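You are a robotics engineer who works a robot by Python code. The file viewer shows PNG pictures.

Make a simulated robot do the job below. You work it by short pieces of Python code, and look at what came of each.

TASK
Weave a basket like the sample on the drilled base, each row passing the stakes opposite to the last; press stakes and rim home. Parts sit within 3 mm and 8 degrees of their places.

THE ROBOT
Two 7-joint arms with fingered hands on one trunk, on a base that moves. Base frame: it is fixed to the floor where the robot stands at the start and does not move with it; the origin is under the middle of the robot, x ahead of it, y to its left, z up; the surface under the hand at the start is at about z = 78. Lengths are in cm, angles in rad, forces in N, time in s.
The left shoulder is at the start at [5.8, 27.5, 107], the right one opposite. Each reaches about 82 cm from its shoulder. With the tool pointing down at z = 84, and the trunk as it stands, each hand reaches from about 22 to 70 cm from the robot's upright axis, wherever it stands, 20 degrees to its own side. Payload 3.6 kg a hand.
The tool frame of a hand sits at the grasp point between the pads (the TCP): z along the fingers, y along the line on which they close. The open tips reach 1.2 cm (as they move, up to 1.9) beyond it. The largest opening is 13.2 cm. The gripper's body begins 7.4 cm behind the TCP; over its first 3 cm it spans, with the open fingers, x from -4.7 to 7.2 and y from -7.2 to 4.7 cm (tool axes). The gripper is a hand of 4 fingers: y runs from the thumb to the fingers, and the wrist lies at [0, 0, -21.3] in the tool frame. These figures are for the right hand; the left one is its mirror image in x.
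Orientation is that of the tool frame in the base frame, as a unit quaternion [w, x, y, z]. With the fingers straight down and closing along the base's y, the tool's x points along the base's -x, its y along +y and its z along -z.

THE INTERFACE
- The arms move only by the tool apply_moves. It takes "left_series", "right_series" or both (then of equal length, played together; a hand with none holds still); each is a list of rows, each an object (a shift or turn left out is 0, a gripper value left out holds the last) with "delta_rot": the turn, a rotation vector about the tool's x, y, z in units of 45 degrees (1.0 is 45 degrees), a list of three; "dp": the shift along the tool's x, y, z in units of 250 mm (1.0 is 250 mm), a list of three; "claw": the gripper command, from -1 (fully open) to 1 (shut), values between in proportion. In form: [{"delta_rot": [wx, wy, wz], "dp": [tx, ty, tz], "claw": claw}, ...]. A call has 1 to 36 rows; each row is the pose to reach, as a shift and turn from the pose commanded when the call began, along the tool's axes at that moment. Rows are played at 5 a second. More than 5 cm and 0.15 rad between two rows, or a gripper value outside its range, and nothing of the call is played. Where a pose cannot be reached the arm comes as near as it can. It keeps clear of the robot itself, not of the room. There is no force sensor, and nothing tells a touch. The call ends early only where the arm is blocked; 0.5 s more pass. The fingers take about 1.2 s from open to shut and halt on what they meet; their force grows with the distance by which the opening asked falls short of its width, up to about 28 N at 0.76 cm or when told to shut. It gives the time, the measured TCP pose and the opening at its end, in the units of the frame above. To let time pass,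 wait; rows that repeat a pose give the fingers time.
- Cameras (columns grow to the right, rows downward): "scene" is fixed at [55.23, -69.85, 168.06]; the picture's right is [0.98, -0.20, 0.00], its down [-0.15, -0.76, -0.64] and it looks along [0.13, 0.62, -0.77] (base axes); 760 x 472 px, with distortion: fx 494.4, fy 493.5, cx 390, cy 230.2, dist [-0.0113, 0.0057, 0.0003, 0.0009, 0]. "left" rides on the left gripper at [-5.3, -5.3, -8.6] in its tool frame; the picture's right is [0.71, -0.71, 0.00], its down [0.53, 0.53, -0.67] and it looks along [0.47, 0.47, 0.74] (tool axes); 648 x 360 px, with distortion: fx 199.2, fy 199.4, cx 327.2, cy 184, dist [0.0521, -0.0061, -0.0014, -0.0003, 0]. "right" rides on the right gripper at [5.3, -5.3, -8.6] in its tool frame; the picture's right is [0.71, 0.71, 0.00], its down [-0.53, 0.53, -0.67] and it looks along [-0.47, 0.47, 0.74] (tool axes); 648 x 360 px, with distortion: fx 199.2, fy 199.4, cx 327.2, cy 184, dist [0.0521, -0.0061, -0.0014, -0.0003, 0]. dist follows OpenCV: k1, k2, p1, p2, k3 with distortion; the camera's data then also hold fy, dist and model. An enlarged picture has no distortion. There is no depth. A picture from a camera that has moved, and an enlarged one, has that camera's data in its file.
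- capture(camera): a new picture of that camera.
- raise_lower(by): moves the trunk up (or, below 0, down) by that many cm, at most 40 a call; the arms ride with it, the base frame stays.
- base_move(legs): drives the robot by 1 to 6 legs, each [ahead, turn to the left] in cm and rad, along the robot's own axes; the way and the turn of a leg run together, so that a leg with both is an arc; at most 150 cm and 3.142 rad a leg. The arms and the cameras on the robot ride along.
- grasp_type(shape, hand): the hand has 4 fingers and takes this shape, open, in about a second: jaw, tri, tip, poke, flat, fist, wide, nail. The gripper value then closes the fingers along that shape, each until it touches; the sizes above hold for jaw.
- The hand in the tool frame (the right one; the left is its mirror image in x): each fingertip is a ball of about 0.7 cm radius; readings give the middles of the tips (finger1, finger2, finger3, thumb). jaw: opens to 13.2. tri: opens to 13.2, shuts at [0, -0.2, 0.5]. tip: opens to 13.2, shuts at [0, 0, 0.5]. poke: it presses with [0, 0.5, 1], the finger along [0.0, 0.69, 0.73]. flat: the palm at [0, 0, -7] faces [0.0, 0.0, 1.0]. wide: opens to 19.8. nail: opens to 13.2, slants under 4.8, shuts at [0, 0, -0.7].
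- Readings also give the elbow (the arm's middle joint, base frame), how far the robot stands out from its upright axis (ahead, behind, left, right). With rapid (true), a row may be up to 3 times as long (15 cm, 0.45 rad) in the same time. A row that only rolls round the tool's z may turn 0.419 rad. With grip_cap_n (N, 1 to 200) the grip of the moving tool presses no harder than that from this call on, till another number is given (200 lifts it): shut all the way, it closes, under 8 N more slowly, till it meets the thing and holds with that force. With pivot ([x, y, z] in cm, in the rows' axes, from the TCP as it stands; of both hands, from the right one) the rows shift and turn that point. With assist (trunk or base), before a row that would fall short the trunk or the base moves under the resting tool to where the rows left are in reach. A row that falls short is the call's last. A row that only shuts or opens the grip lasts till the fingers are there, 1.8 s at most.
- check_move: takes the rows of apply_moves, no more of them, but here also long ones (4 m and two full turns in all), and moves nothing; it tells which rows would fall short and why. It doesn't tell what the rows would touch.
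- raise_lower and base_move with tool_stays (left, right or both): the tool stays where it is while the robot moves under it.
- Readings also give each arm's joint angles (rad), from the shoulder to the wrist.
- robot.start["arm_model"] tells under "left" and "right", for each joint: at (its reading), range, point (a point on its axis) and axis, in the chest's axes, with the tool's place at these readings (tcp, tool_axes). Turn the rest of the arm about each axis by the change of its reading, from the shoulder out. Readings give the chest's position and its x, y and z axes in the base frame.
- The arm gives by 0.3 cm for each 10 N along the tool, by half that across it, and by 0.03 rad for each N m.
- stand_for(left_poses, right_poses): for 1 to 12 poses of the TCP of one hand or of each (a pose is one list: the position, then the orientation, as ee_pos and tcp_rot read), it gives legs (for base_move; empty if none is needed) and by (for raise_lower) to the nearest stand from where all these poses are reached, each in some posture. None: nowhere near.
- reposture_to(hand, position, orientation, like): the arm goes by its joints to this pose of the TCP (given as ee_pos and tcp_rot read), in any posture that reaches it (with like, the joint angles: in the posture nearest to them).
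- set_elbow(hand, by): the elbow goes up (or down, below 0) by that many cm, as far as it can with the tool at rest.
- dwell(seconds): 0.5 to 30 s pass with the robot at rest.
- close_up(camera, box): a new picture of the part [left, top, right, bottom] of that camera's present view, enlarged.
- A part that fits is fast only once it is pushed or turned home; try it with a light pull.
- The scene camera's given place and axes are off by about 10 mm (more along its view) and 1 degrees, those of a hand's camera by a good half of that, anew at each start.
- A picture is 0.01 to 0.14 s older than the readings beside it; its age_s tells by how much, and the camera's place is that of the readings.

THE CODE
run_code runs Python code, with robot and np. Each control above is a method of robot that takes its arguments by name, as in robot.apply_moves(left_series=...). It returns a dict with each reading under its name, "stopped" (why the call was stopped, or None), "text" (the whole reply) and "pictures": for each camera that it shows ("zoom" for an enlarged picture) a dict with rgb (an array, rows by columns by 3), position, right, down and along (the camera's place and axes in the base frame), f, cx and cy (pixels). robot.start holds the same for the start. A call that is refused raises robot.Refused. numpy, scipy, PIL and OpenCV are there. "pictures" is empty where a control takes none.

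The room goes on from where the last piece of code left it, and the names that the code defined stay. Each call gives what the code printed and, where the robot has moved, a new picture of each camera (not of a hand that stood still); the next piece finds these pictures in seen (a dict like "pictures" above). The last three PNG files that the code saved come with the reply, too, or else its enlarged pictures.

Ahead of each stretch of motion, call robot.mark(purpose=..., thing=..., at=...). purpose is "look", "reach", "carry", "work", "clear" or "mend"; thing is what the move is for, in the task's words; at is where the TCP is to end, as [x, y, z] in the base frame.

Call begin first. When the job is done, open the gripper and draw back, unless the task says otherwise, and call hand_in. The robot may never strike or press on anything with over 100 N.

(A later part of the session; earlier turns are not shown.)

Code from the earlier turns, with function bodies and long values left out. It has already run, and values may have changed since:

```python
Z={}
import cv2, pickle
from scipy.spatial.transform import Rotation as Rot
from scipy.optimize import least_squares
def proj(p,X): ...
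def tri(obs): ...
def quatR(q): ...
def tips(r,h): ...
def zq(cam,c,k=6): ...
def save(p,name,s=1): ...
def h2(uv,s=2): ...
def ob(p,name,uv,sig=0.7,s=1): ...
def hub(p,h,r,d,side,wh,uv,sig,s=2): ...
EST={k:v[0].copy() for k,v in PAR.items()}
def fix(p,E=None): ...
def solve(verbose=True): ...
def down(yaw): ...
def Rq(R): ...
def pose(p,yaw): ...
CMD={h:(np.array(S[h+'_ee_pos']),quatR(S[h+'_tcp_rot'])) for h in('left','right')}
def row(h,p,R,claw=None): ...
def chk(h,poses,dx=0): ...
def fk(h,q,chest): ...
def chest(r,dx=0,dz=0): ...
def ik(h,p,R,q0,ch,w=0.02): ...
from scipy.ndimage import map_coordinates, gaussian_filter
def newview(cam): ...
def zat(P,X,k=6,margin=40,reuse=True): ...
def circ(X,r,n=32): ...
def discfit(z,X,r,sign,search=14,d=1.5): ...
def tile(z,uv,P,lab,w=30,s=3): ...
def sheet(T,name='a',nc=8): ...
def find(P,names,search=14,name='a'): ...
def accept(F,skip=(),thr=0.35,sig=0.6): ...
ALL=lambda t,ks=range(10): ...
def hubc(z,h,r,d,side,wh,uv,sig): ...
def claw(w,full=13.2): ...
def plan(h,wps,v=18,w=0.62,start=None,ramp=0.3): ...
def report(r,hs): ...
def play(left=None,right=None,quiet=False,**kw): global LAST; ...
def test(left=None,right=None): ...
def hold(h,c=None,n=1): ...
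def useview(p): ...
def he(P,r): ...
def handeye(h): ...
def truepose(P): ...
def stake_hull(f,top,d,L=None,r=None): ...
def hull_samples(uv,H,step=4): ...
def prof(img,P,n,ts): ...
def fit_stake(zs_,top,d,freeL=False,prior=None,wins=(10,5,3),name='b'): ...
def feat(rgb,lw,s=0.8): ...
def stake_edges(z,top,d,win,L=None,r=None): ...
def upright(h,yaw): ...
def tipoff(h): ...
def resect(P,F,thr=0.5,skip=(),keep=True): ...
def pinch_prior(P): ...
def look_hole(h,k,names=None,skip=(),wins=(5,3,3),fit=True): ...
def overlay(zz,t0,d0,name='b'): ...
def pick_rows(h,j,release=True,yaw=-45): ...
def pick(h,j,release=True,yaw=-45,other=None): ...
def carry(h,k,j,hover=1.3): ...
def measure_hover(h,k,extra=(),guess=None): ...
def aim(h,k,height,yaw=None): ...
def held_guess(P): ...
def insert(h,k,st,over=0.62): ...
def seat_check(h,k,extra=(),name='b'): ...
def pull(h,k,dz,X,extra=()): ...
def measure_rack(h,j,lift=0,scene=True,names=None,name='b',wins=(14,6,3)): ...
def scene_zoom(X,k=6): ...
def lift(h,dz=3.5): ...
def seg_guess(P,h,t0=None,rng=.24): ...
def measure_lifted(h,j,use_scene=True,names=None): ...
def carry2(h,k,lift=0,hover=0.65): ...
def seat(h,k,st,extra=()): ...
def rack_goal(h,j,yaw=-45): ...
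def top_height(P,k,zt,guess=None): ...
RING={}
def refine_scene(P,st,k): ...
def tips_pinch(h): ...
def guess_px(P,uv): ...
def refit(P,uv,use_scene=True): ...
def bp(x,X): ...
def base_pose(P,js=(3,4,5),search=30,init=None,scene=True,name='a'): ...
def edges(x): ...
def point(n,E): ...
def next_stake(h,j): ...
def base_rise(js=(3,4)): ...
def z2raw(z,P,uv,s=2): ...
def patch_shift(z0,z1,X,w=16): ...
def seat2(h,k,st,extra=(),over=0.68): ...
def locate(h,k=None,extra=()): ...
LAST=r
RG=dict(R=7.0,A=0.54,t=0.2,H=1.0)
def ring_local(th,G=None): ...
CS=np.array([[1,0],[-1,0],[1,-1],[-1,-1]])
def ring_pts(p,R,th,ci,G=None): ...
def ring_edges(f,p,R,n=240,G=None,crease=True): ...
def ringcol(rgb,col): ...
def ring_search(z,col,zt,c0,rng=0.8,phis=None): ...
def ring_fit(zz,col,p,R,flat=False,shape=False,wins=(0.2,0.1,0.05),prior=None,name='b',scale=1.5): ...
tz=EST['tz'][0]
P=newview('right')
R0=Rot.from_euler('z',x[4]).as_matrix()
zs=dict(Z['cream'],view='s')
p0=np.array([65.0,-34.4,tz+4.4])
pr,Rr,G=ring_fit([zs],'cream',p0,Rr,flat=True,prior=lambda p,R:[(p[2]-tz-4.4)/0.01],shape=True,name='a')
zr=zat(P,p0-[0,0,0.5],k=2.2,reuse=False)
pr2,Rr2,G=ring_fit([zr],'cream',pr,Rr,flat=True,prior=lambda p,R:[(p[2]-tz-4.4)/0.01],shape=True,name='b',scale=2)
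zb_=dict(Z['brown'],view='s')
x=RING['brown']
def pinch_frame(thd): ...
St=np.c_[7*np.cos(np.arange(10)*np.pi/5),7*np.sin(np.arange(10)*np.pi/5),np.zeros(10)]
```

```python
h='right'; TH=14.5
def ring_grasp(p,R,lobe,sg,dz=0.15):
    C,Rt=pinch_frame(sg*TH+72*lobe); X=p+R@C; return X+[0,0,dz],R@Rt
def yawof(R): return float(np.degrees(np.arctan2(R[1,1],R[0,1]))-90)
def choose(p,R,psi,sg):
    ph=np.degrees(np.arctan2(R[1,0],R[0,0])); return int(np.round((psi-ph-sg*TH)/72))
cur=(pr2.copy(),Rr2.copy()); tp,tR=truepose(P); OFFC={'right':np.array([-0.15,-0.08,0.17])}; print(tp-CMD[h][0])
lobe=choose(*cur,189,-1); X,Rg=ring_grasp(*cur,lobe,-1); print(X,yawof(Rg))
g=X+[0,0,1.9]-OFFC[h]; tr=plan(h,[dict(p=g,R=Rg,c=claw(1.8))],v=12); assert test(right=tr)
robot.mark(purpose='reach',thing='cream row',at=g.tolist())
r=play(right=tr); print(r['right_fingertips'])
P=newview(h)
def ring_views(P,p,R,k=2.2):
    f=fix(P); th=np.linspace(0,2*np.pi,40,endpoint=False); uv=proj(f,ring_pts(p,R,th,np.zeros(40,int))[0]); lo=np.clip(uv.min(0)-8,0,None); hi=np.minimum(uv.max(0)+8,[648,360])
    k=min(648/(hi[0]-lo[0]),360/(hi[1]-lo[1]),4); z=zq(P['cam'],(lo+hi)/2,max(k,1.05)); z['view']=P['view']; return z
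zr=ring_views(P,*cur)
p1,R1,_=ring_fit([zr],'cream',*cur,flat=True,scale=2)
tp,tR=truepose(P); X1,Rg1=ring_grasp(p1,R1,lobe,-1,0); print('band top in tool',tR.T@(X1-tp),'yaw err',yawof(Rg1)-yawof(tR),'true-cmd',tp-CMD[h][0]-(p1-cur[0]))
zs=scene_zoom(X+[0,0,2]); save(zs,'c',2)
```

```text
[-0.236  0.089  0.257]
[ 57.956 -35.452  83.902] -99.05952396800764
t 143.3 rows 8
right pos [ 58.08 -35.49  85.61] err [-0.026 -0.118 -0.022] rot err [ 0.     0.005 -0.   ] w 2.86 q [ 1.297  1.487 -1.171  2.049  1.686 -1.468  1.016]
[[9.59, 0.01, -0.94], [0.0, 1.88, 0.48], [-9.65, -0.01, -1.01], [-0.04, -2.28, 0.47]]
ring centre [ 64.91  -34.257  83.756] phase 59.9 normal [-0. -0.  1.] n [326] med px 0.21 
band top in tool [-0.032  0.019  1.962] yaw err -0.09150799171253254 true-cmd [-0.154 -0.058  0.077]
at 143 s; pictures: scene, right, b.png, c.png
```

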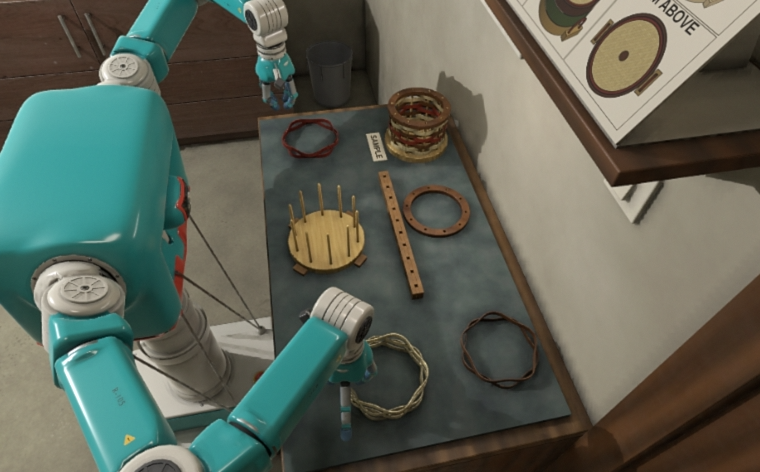

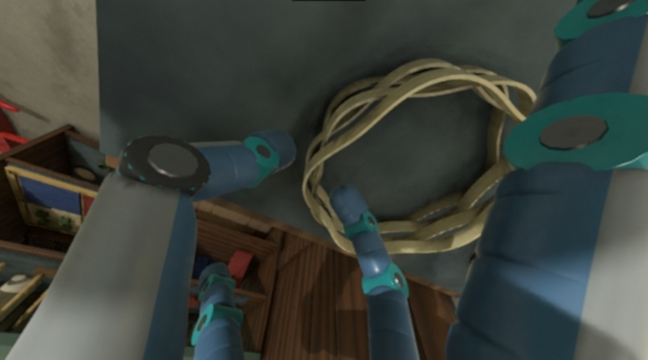

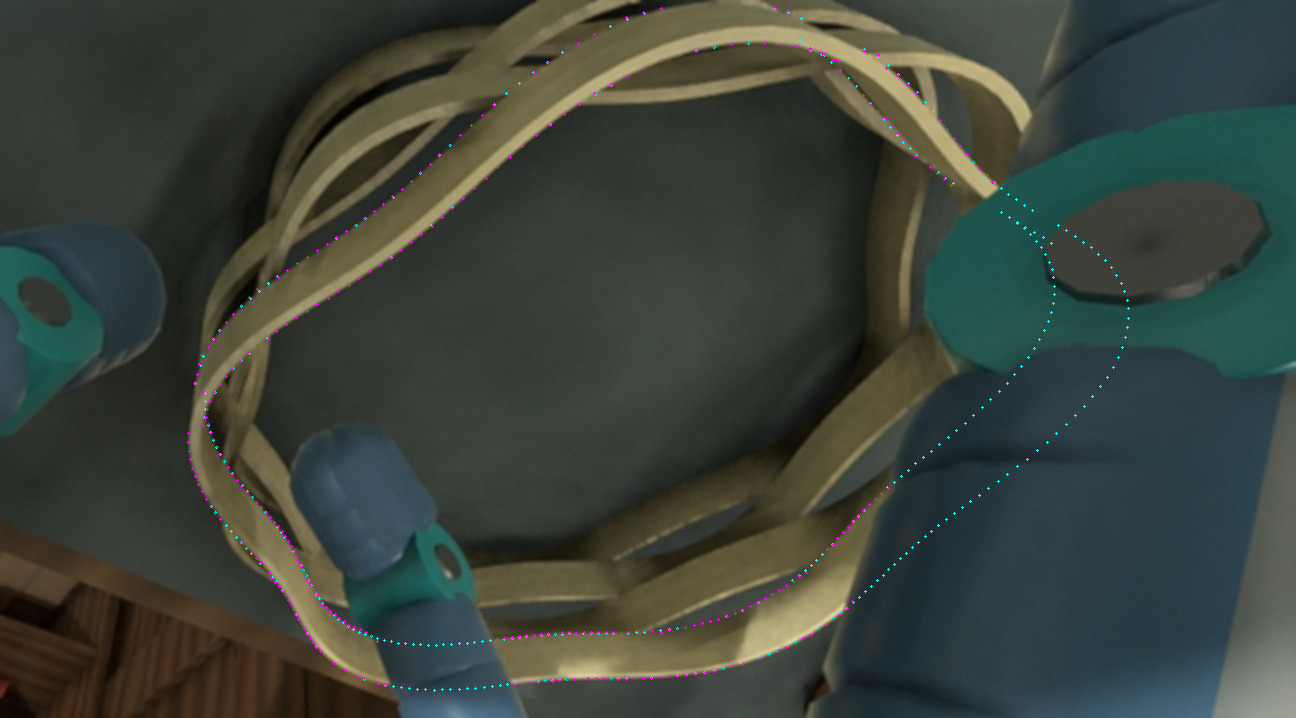

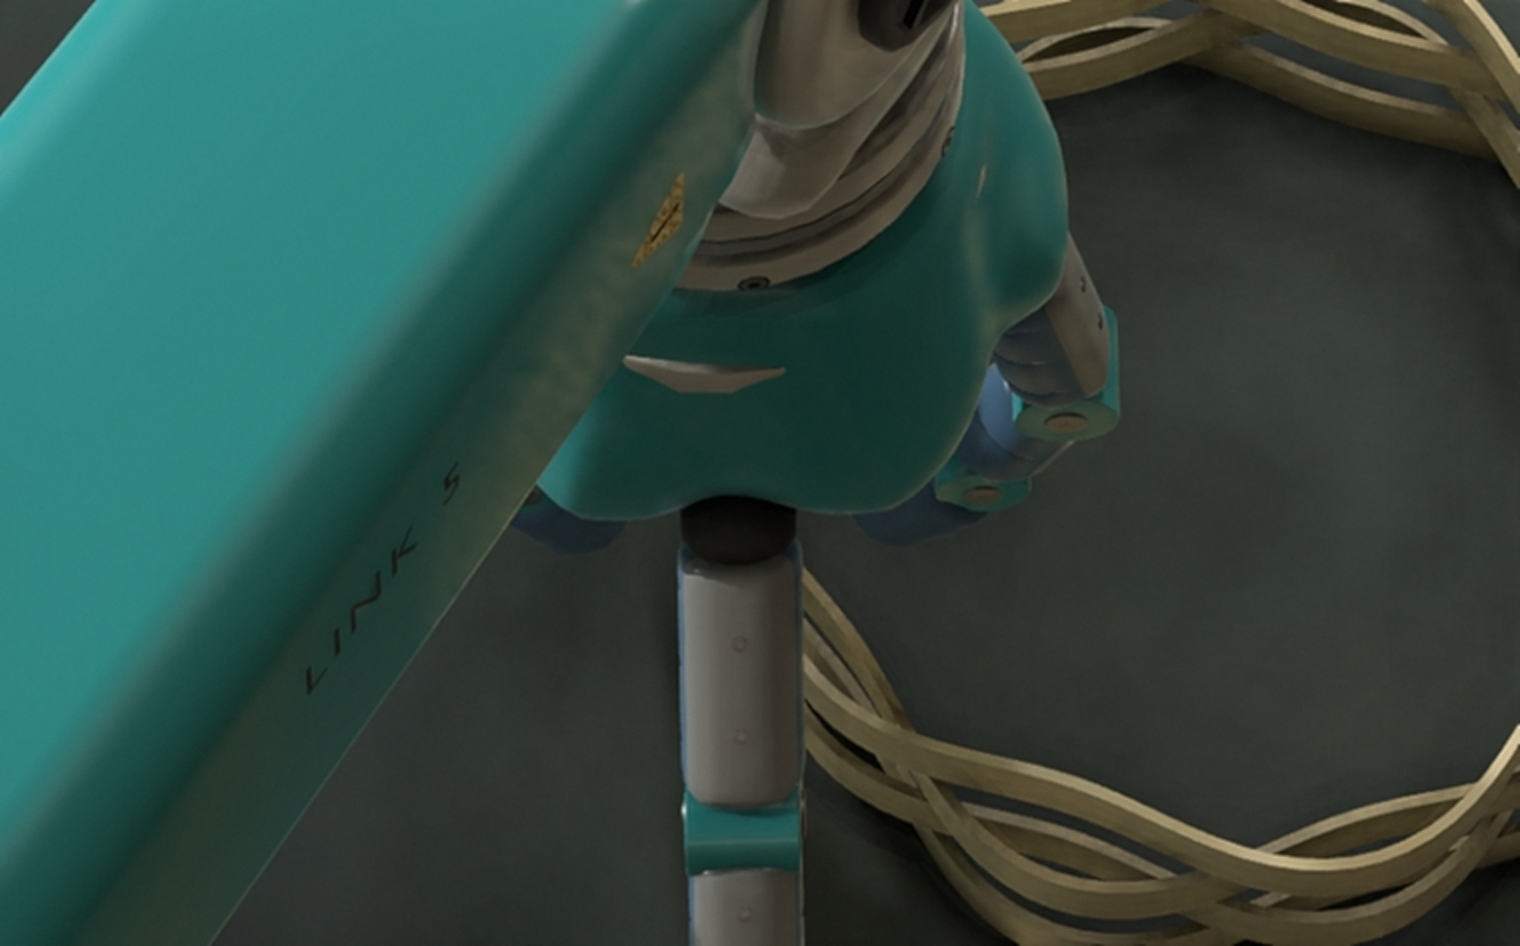

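```python
ZU=scene_zoom([58.4,-0.5,86.5],5.2); ZU0=ZU
OFFC[h]=tp-CMD[h][0]-(p1-cur[0])
g=CMD[h][0]+[0,0,-1.84]
robot.mark(purpose='reach',thing='cream row',at=g.tolist())
r=play(right=plan(h,[dict(p=g,c=claw(1.4))],v=4)+[(g,CMD[h][1],1.0)],grip_cap_n=7); print(r['right_fingertips'])
P=newview(h); zr=ring_views(P,*cur)
p1,R1,_=ring_fit([zr],'cream',*cur,scale=2)
tp,tR=truepose(P); X1,Rg1=ring_grasp(p1,R1,lobe,-1,0); print('band top in tool',tR.T@(X1-tp),'yaw err',yawof(Rg1)-yawof(tR))
save(zq(h,(318,175),6),'c',2)
```

```text
t 145.5 rows 5
right pos [ 57.95 -35.46  83.94] err [-0.156 -0.088  0.148] rot err [ 0.     0.005 -0.   ] w 0.0 q [ 1.264  1.475 -1.185  2.053  1.651 -1.435  1.023]
[[9.4, -0.03, -0.73], [0.02, 0.52, 0.49], [-9.41, 0.02, -0.7], [-0.02, -0.62, 0.5]]
ring centre [ 64.882 -34.274  83.659] phase 59.3 normal [0.007 0.007 1.   ] n [254] med px 0.22 
band top in tool [-0.041 -0.053  0.146] yaw err -0.632204622082341
at 145 s; pictures: scene, right, b.png, c.png
```

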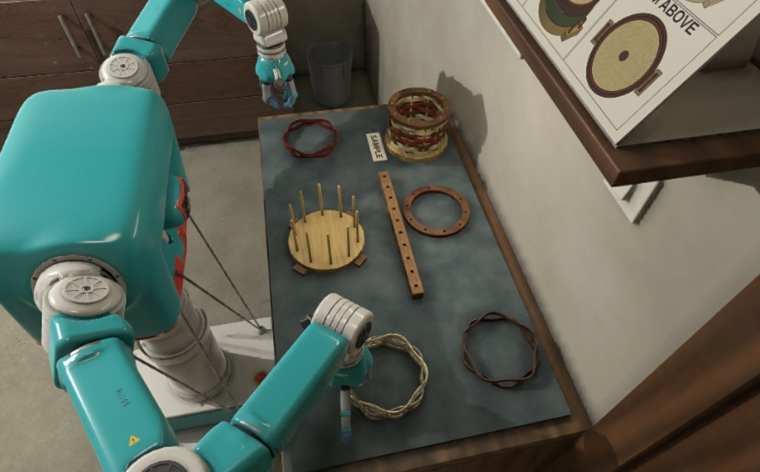

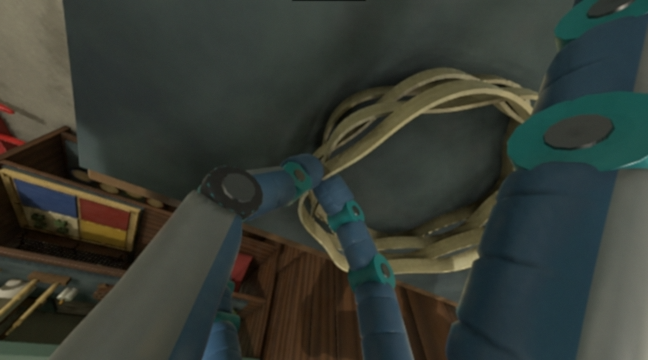

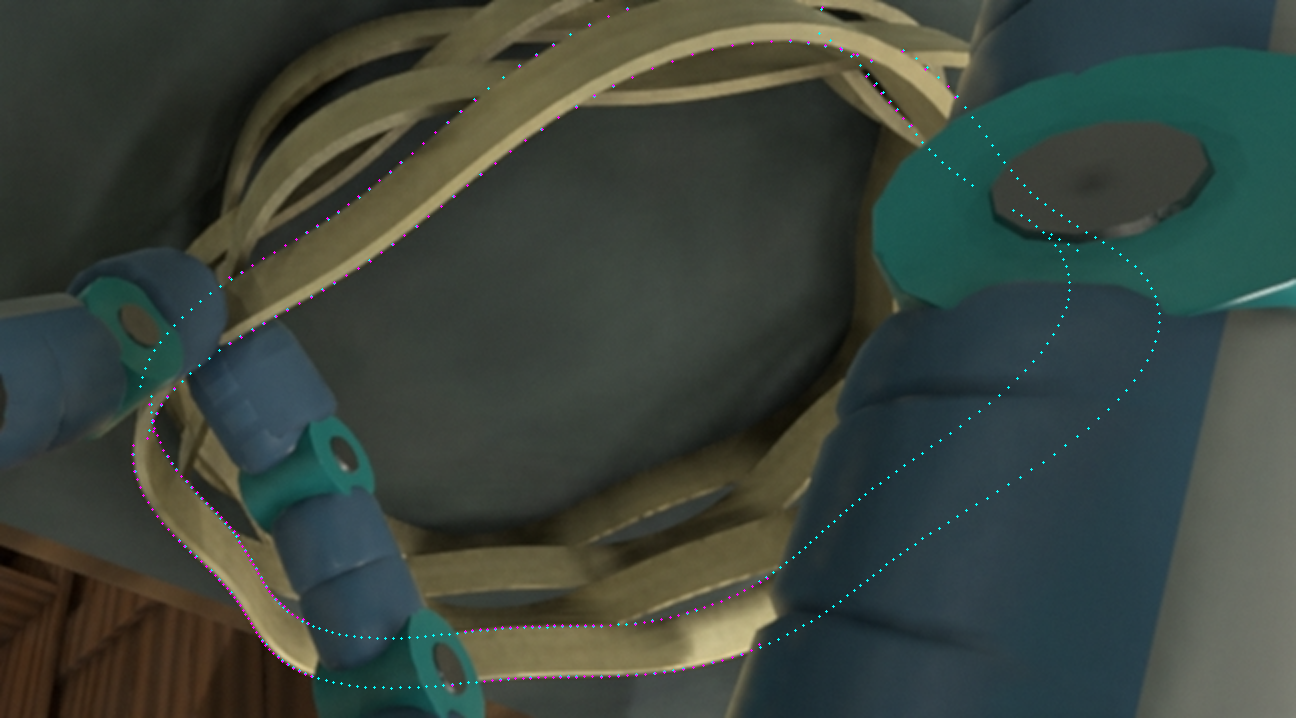

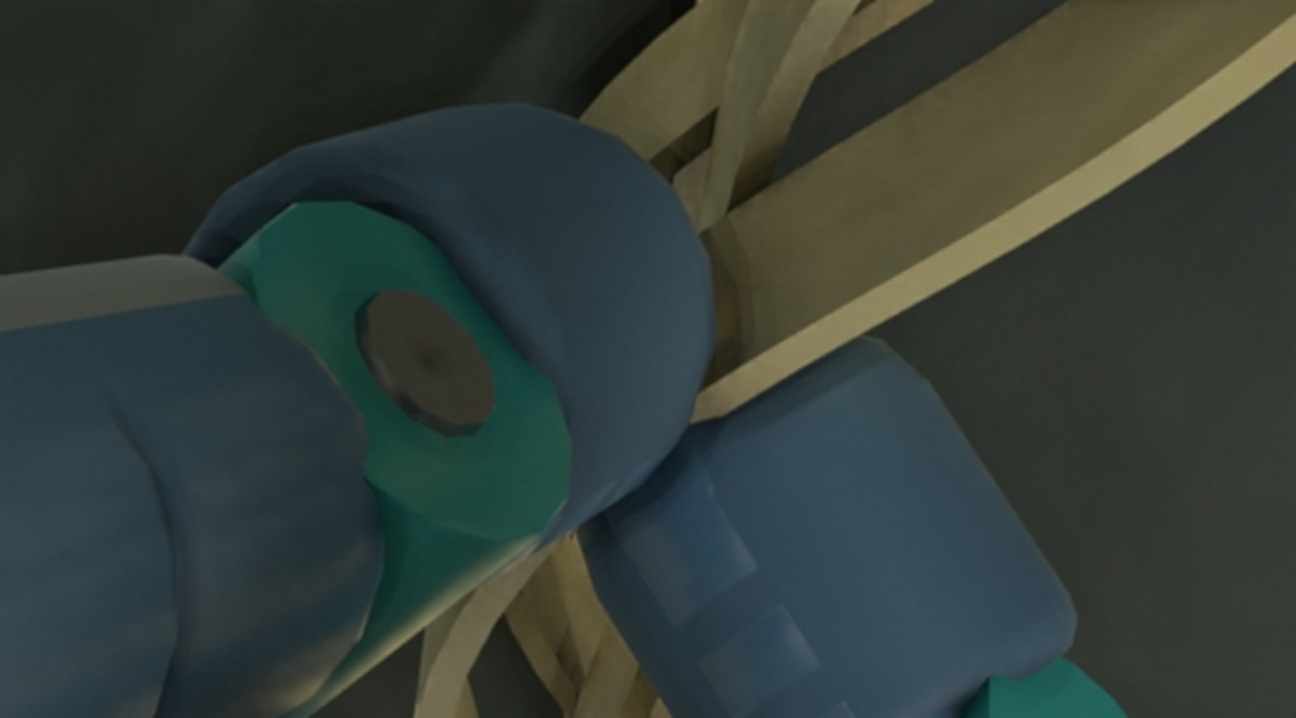

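```python
def to_tool(P,p,R): tp,tR=truepose(P); return tR.T@(p-tp),tR.T@R
def to_world(P,hp): tp,tR=truepose(P); return tp+tR@hp[0],tR@hp[1]
HR=to_tool(P,p1,R1)
g=CMD[h][0]+[0,0,3.5]
robot.mark(purpose='carry',thing='cream row',at=g.tolist())
r=play(right=plan(h,[dict(p=CMD[h][0]+[0,0,0.8],v=2.5),dict(p=g,v=6)])); print(r['right_fingertips'])
P=newview(h); p0,R0=to_world(P,HR); zr=ring_views(P,p0,R0); save(zr,'a',2)
save(scene_zoom(p0,4.5),'c',2)
```

```text
t 147.2 rows 6
right pos [ 58.05 -35.49  87.44] err [-0.056 -0.118  0.148] rot err [ 0.     0.005 -0.   ] w 0.0 q [ 1.347  1.497 -1.183  2.044  1.723 -1.491  1.011]
[[7.81, -0.04, 0.3], [0.02, 0.52, 0.49], [-7.46, -0.02, 0.45], [-0.02, -0.62, 0.5]]
at 147 s; pictures: scene, right, a.png, c.png
```

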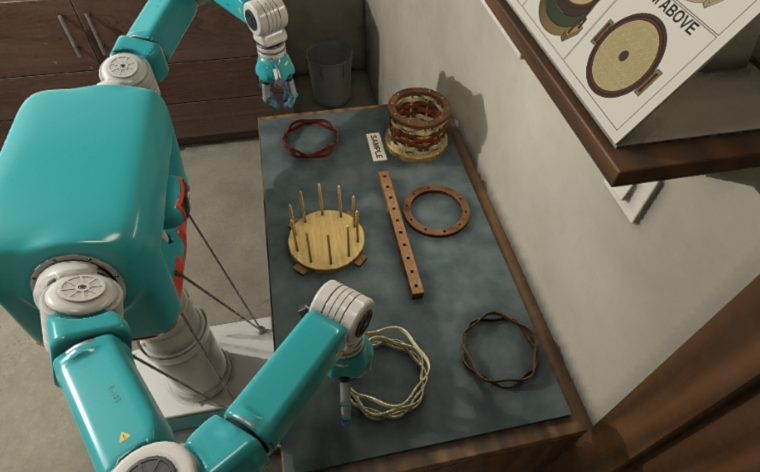

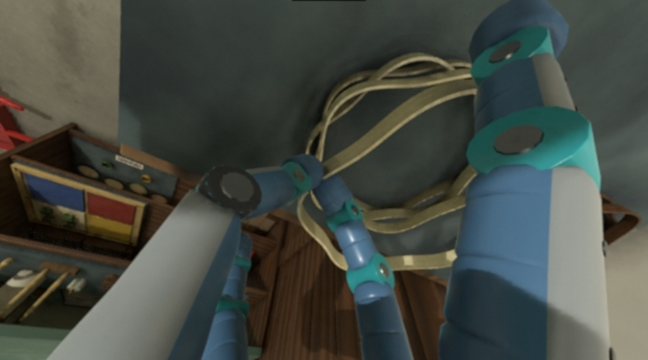

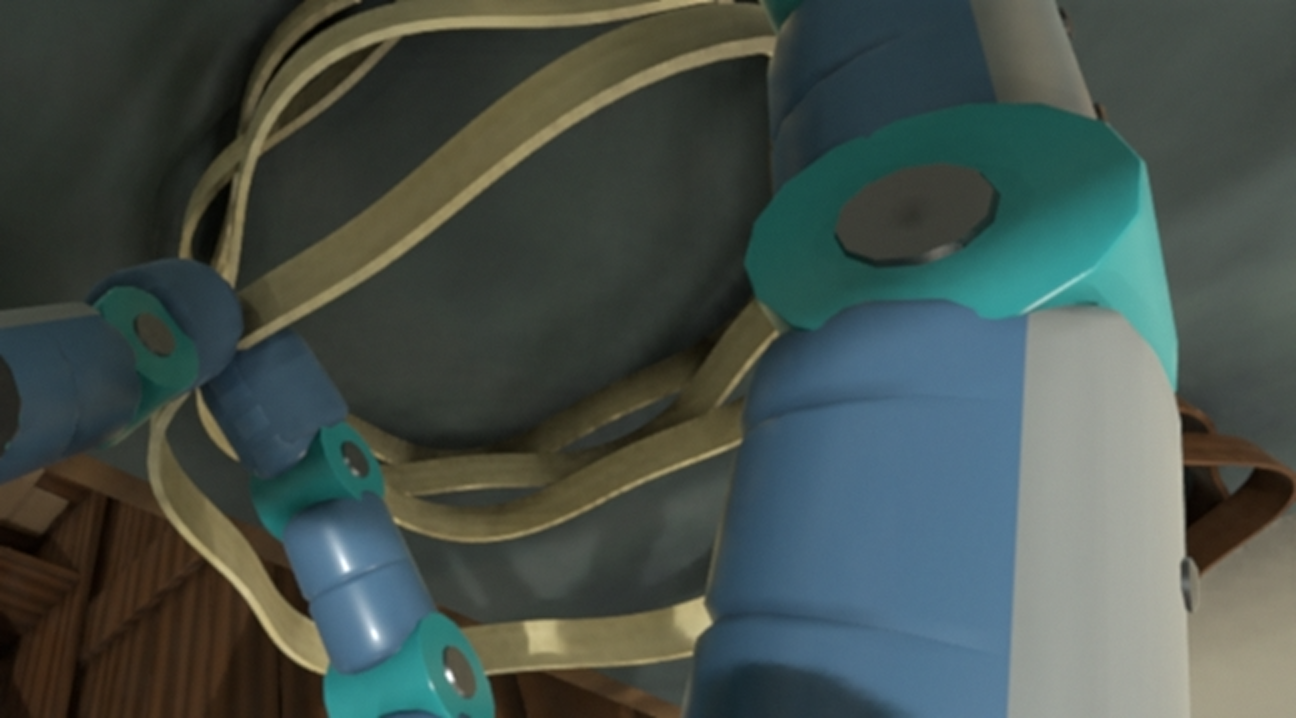

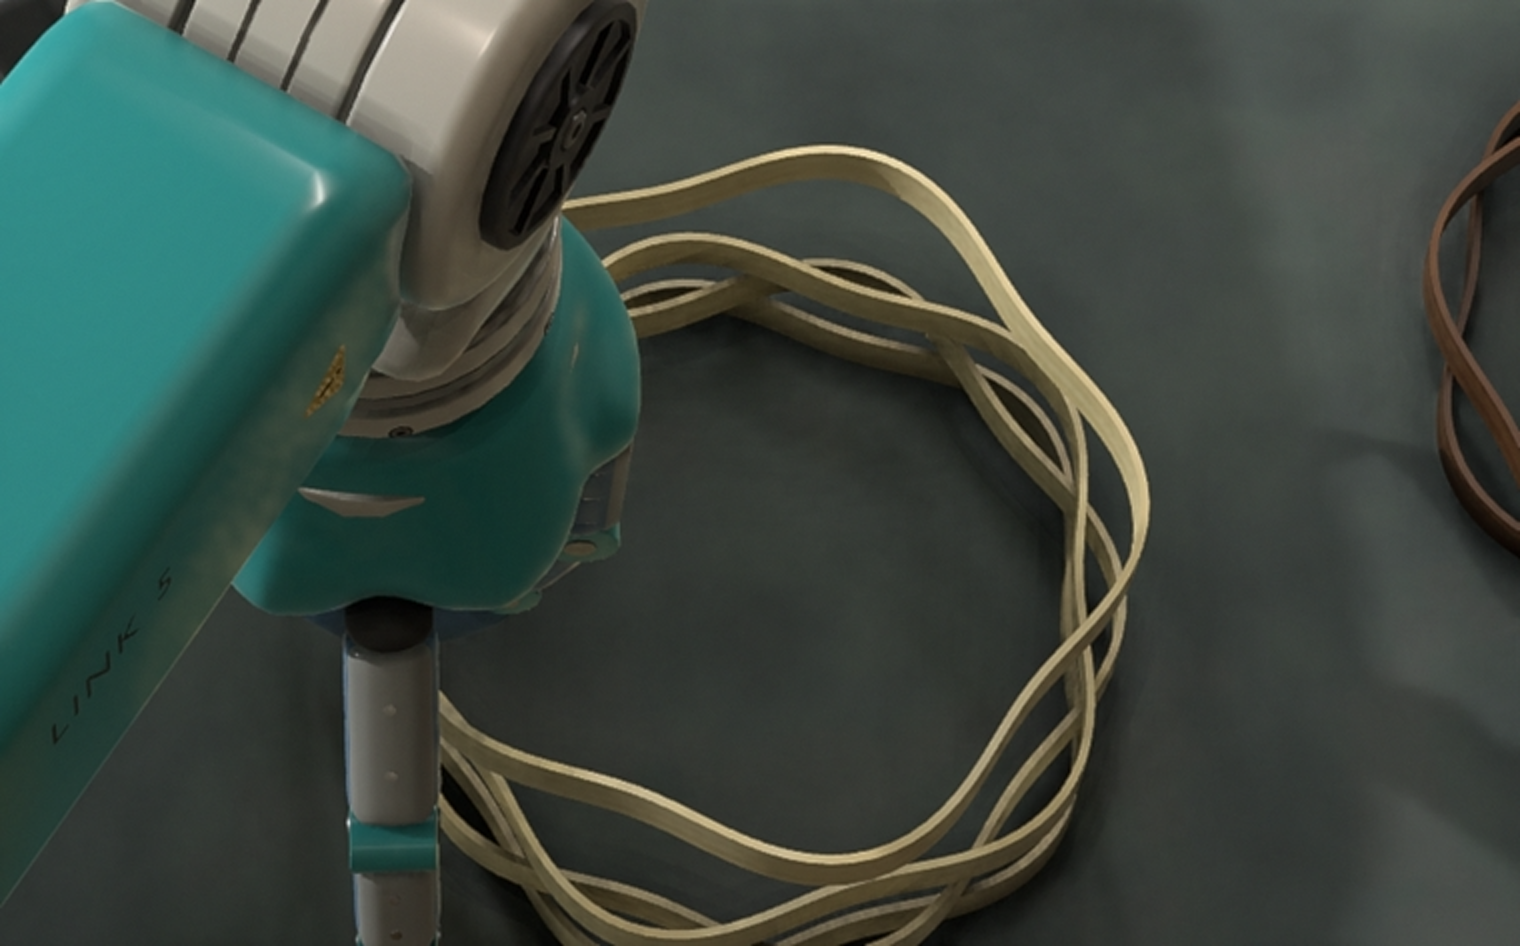

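```python
import inspect
print(LAST['text'])
save(P,'a',2); s=robot.capture(camera='scene')['pictures']['scene']; save(s,'b',2)
```

```text
clock: 147.2
left_ee_pos: [52.28, 31.26, 95.26]
left_tcp_rot: [-0.001, 0.34, 0.94, -0.001]
left_grip_width: 2.12
left_shape: jaw
left_fingertips: [[-1.7, -0.11, 0.49], [0.04, 1.62, 0.5], [1.54, 0.0, 0.54], [0.0, -1.58, 0.49]]
left_joint angles: [1.566, 1.557, -1.134, 2.234, -1.211, 1.607, -1.215]
left_elbow: [35.66, 54.93, 114.5]
right_ee_pos: [58.05, -35.49, 87.44]
right_tcp_rot: [-0.002, 0.761, 0.649, -0.002]
right_grip_width: 0.0
right_shape: tip
right_fingertips: [[7.81, -0.04, 0.3], [0.02, 0.52, 0.49], [-7.46, -0.02, 0.45], [-0.02, -0.62, 0.5]]
right_joint angles: [1.347, 1.497, -1.183, 2.044, 1.723, -1.491, 1.011]
right_elbow: [36.83, -55.36, 110.72]
right joints allow a turn about the tool's z of: [1.92, -4.014]
trunk travel left (down, up): [-31.9, 35.6]
robot x, y, heading: [16.92, 0.17, 0.002]
stands out: [46.3, 25.2, 61.8, 62.4]
chest position: [18.56, -0.06, 104.19]
chest axes: [[0.9966, 0.0006, -0.0824], [-0.0006, 1.0, 0.0], [0.0824, 0.0, 0.9966]]
at 147 s; pictures: a.png, b.png
```

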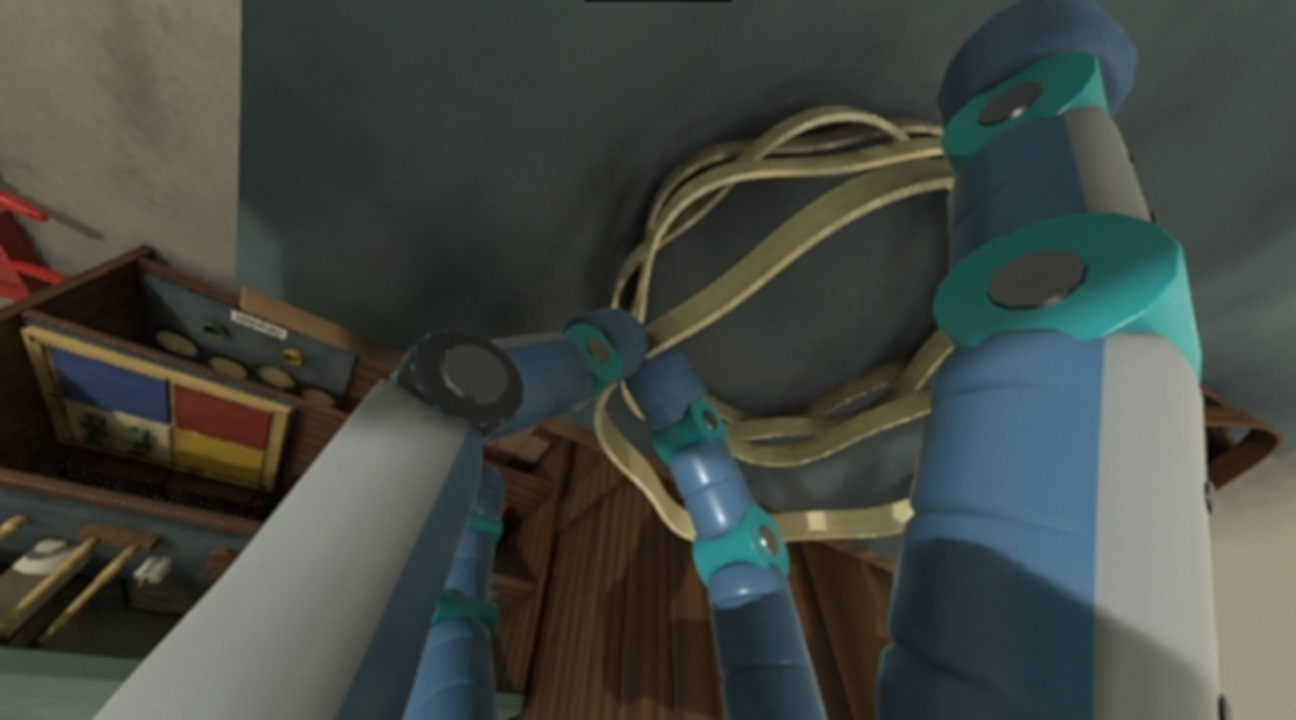

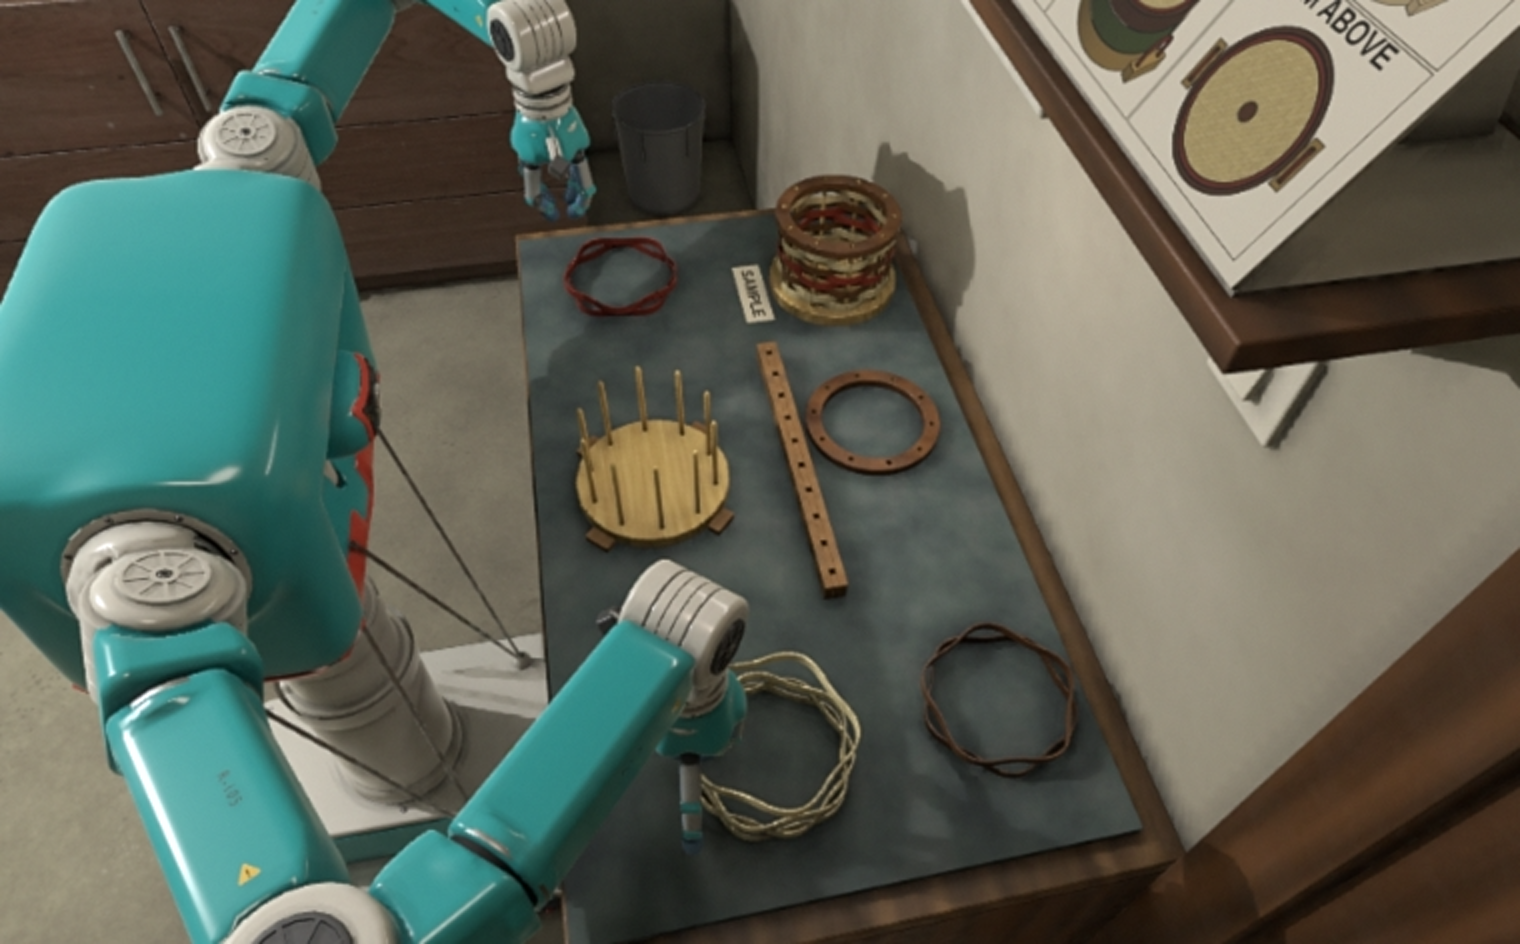

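```python
print(p0,R0)
zs=scene_zoom(p0,4)
pp,RR,G=ring_fit([zr,zs],'cream',p0,R0,wins=(0.3,0.2,0.1,0.05),name='b',scale=1.5)
print(to_tool(P,pp,RR), HR)
pp2,RR2,G=ring_fit([zr],'cream',p0,R0,wins=(0.3,0.2,0.1,0.05),name='c',scale=2)
print(to_tool(P,pp2,RR2))
```

```text
[ 65.042 -34.31   87.104] [[ 0.51  -0.86   0.006]
 [ 0.86   0.511  0.005]
 [-0.008  0.002  1.   ]]
ring centre [ 64.976 -34.383  86.919] phase 58.8 normal [0.039 0.006 0.999] n [224, 369] med px 0.25 
(array([2.064, 6.702, 0.351]), array([[ 0.926,  0.378,  0.013],
       [ 0.378, -0.925,  0.034],
       [ 0.025, -0.026, -0.999]])) (array([2.146, 6.755, 0.165]), array([[ 0.929,  0.37 ,  0.006],
       [ 0.37 , -0.929,  0.001],
       [ 0.006,  0.002, -1.   ]]))
ring centre [ 64.995 -34.359  86.92 ] phase 58.8 normal [0.039 0.011 0.999] n [223] med px 0.30 
(array([2.09 , 6.717, 0.349]), array([[ 0.926,  0.378,  0.018],
       [ 0.377, -0.926,  0.033],
       [ 0.029, -0.024, -0.999]]))
at 147 s; pictures: b.png, c.png
```

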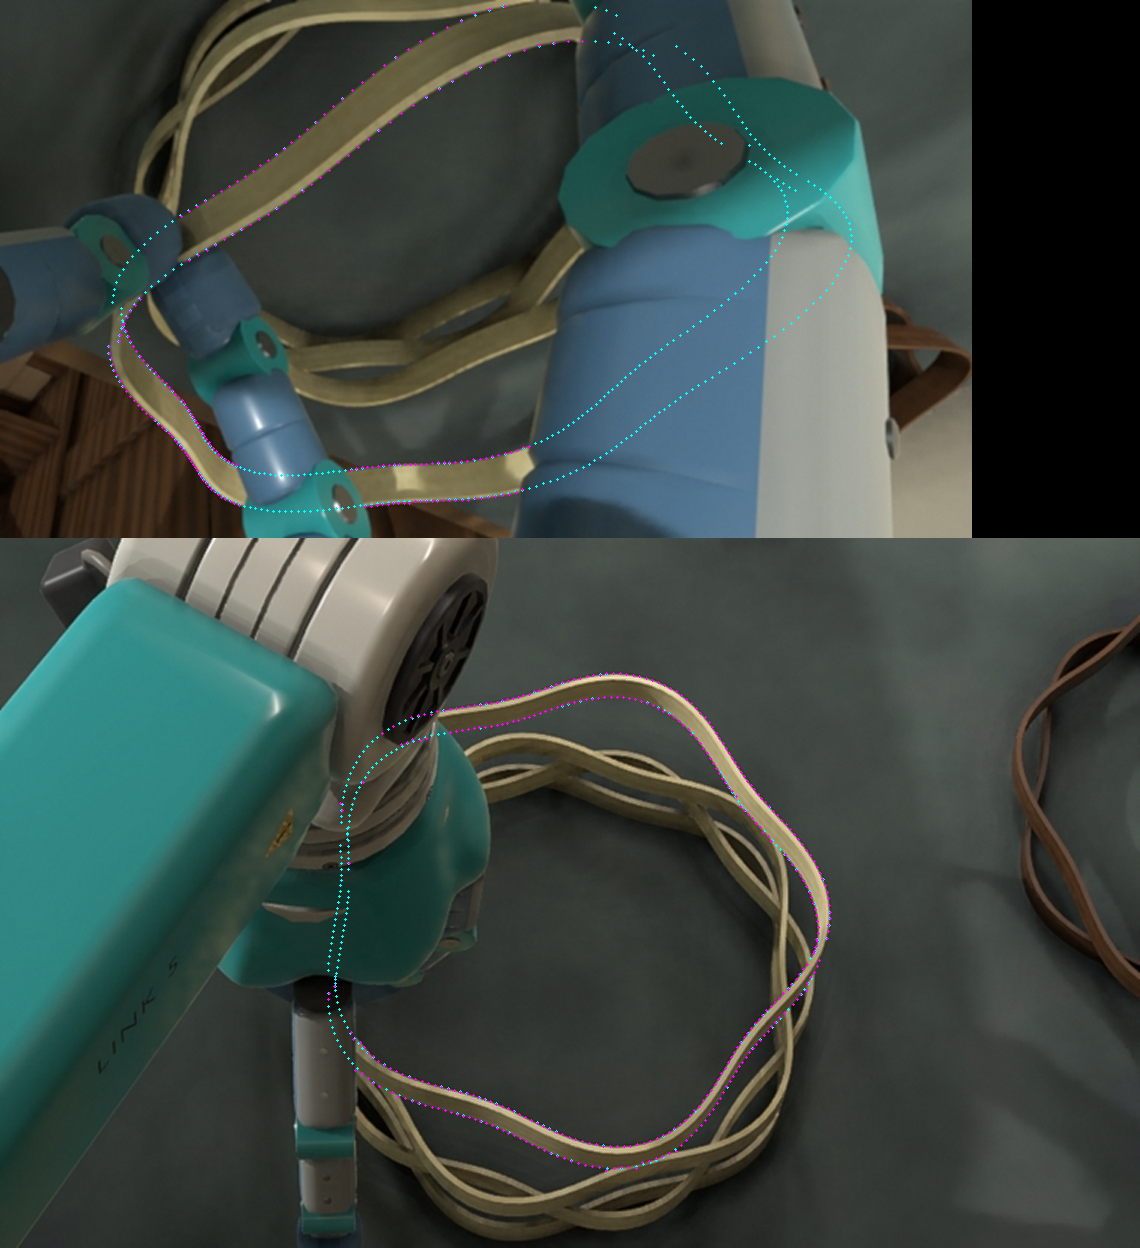

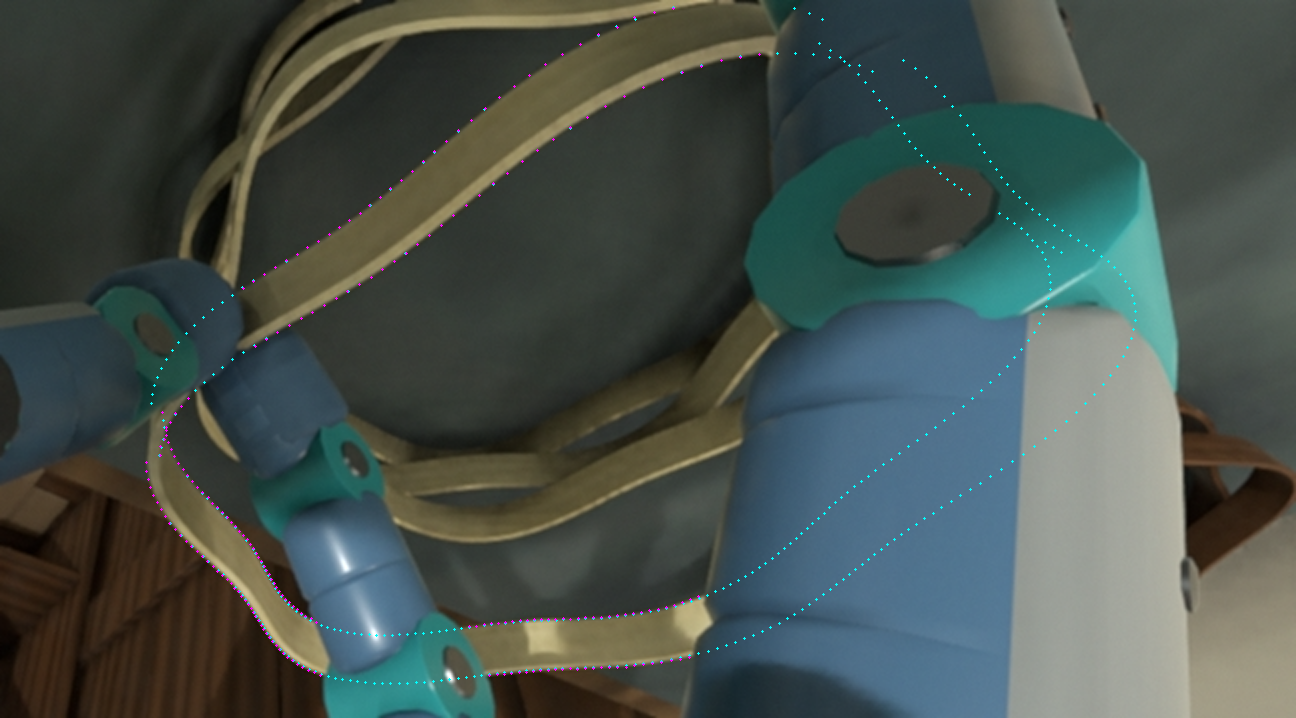

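```python
HR=to_tool(P,pp,RR); HR=((HR[0]+to_tool(P,pp2,RR2)[0])/2,HR[1])
U=np.array([point(('U',k),EST) for k in range(10)]); Bp=np.array([point(('B',k),EST) for k in range(10)])
def circfit(Q):
    c=Q[:,:2].mean(0); a=np.degrees(np.arctan2(Q[:,1]-c[1],Q[:,0]-c[0])); ph=np.mean((a-36*np.arange(10)+180+89.8)%360-180)-89.8
    return c,ph,np.linalg.norm(Q[:,:2]-c,axis=1)
print(circfit(U),circfit(Bp),U[:,2])
CU,PH0,_=circfit(U); CB=circfit(Bp)[0]
def Rz(d): return Rot.from_euler('z',d,degrees=True).as_matrix()
def tool_for(HR,lobe,k,ztop,c=None):
    c=CU if c is None else c
    R=Rz(PH0+36*k-72*lobe); tR=R@HR[1].T; return np.r_[c,ztop]-tR@HR[0],tR
tp,tR=tool_for(HR,lobe,8,93.1); print(tp,yawof(tR),tR)
print(np.round((U-tp)@tR,2))
tp_,tR_=truepose(P); print('true-cmd now',tp_-CMD['right'][0],Rot.from_matrix(tR_@CMD['right'][1].T).as_rotvec())
tr=plan('right',[dict(p=[57,-29,94.2],b=6),dict(p=tp-OFFC['right']+[0,-6,0.8],R=tR,b=5),dict(p=tp-OFFC['right'],v=10)],v=20)
print(len(tr)); 
for a in tr: print(a[0],'ring bottom centre',(a[0]+a[1]@HR[0])-[0,0,1.1])
print(test(right=tr))
```

```text
(array([58.453, -0.565]), np.float64(-89.86473067917944), array([7., 7., 7., 7., 7., 7., 7., 7., 7., 7.])) (array([58.453, -0.565]), np.float64(-89.86473067917944), array([7., 7., 7., 7., 7., 7., 7., 7., 7., 7.])) [91.307 91.307 91.307 91.307 91.307 91.307 91.307 91.307 91.307 91.307]
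[51.434 -1.    93.198] -103.66773109858306 [[ 0.236  0.971  0.036]
 [ 0.972 -0.236  0.005]
 [ 0.013  0.034 -0.999]]
[[-4.74  8.32  2.11]
 [-2.47 11.99  2.26]
 [ 1.54 13.63  2.37]
 [ 5.74 12.6   2.39]
 [ 8.53  9.29  2.31]
 [ 8.85  4.98  2.17]
 [ 6.57  1.31  2.02]
 [ 2.57 -0.33  1.91]
 [-1.63  0.7   1.9 ]
 [-4.43  4.01  1.97]]
true-cmd now [-0.072 -0.     0.004] [0.001 0.004 0.001]
13
[ 57.958 -34.519  88.217] ring bottom centre [ 64.911 -33.525  86.766]
[ 57.551 -32.174  90.759] ring bottom centre [ 64.504 -31.179  89.308]
[ 56.979 -29.221  93.049] ring bottom centre [ 63.932 -28.227  91.598]
[ 56.18  -25.678  94.088] ring bottom centre [ 63.147 -24.767  92.675]
[ 55.28  -21.989  94.111] ring bottom centre [ 62.26  -21.172  92.741]
[ 54.375 -18.299  94.065] ring bottom centre [ 61.366 -17.575  92.736]
[ 53.469 -14.61   94.018] ring bottom centre [ 60.471 -13.979  92.732]
[ 52.564 -10.92   93.971] ring bottom centre [ 59.575 -10.383  92.727]
[51.804 -7.202 93.85 ] ring bottom centre [58.821 -6.76  92.648]
[51.619 -5.18  93.671] ring bottom centre [58.637 -4.745 92.473]
[51.588 -3.296 93.435] ring bottom centre [58.607 -2.861 92.236]
[51.588 -1.57  93.205] ring bottom centre [58.607 -1.135 92.006]
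[51.588 -0.942 93.121] ring bottom centre [58.607 -0.507 91.923]
True
at 147 s; pictures: scene
```

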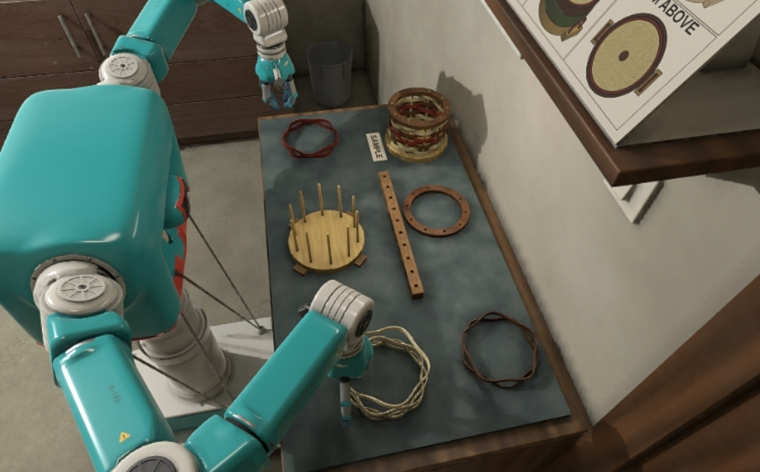

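```python
def tool_for(HR,lobe,k,ztop,c=None,lev=0.0):
    """true tool pose that puts the ring's mid-height centre over c with lobe on stake k; lev: share of hang levelled"""
    c=CU if c is None else c
    R=Rz(PH0+36*k-72*lobe); tL=R@HR[1].T; tV=down(yawof(tL))
    # exact phase for the upright tool
    Rr=tV@HR[1]; d=np.degrees(Rot.from_matrix(R@Rr.T).as_rotvec()[2]); tV=Rz(d)@tV
    tR=Rot.from_rotvec(lev*Rot.from_matrix(tL@tV.T).as_rotvec()).as_matrix()@tV
    mid=HR[0]-HR[1][:,2]*0.55
    return np.r_[c,ztop-0.55]-tR@mid,tR
tp,tR=tool_for(HR,lobe,8,93.3); print(tp,yawof(tR)); print(np.round((U-tp)@tR,2))
tr=plan('right',[dict(p=[57,-29,94.3],b=6),dict(p=tp-OFFC['right']+[0,-6,0.7],R=tR,b=5),dict(p=tp-OFFC['right'],v=10)],v=20)
robot.mark(purpose='carry',thing='cream ring, row 1',at=list(tp))
r=play(right=tr); print(r['right_fingertips'])
P=newview('right'); save(P,'a',2)
```

```text
[51.462 -0.996 93.65 ] -103.65543542342168
[[-4.73  8.36  2.34]
 [-2.45 12.04  2.34]
 [ 1.56 13.67  2.34]
 [ 5.76 12.64  2.34]
 [ 8.55  9.34  2.34]
 [ 8.87  5.02  2.34]
 [ 6.59  1.35  2.34]
 [ 2.58 -0.29  2.34]
 [-1.62  0.74  2.34]
 [-4.41  4.05  2.34]]
t 150.1 rows 13
right pos [51.33 -1.04 93.6 ] err [-0.286 -0.101  0.028] rot err [-0.002  0.003  0.   ] w 0.0 q [ 1.824  0.553 -1.213  1.885  1.824 -1.595  1.967]
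[[7.81, -0.04, 0.3], [0.02, 0.52, 0.49], [-7.46, -0.02, 0.45], [-0.02, -0.62, 0.5]]
at 150 s; pictures: scene, right, a.png
```

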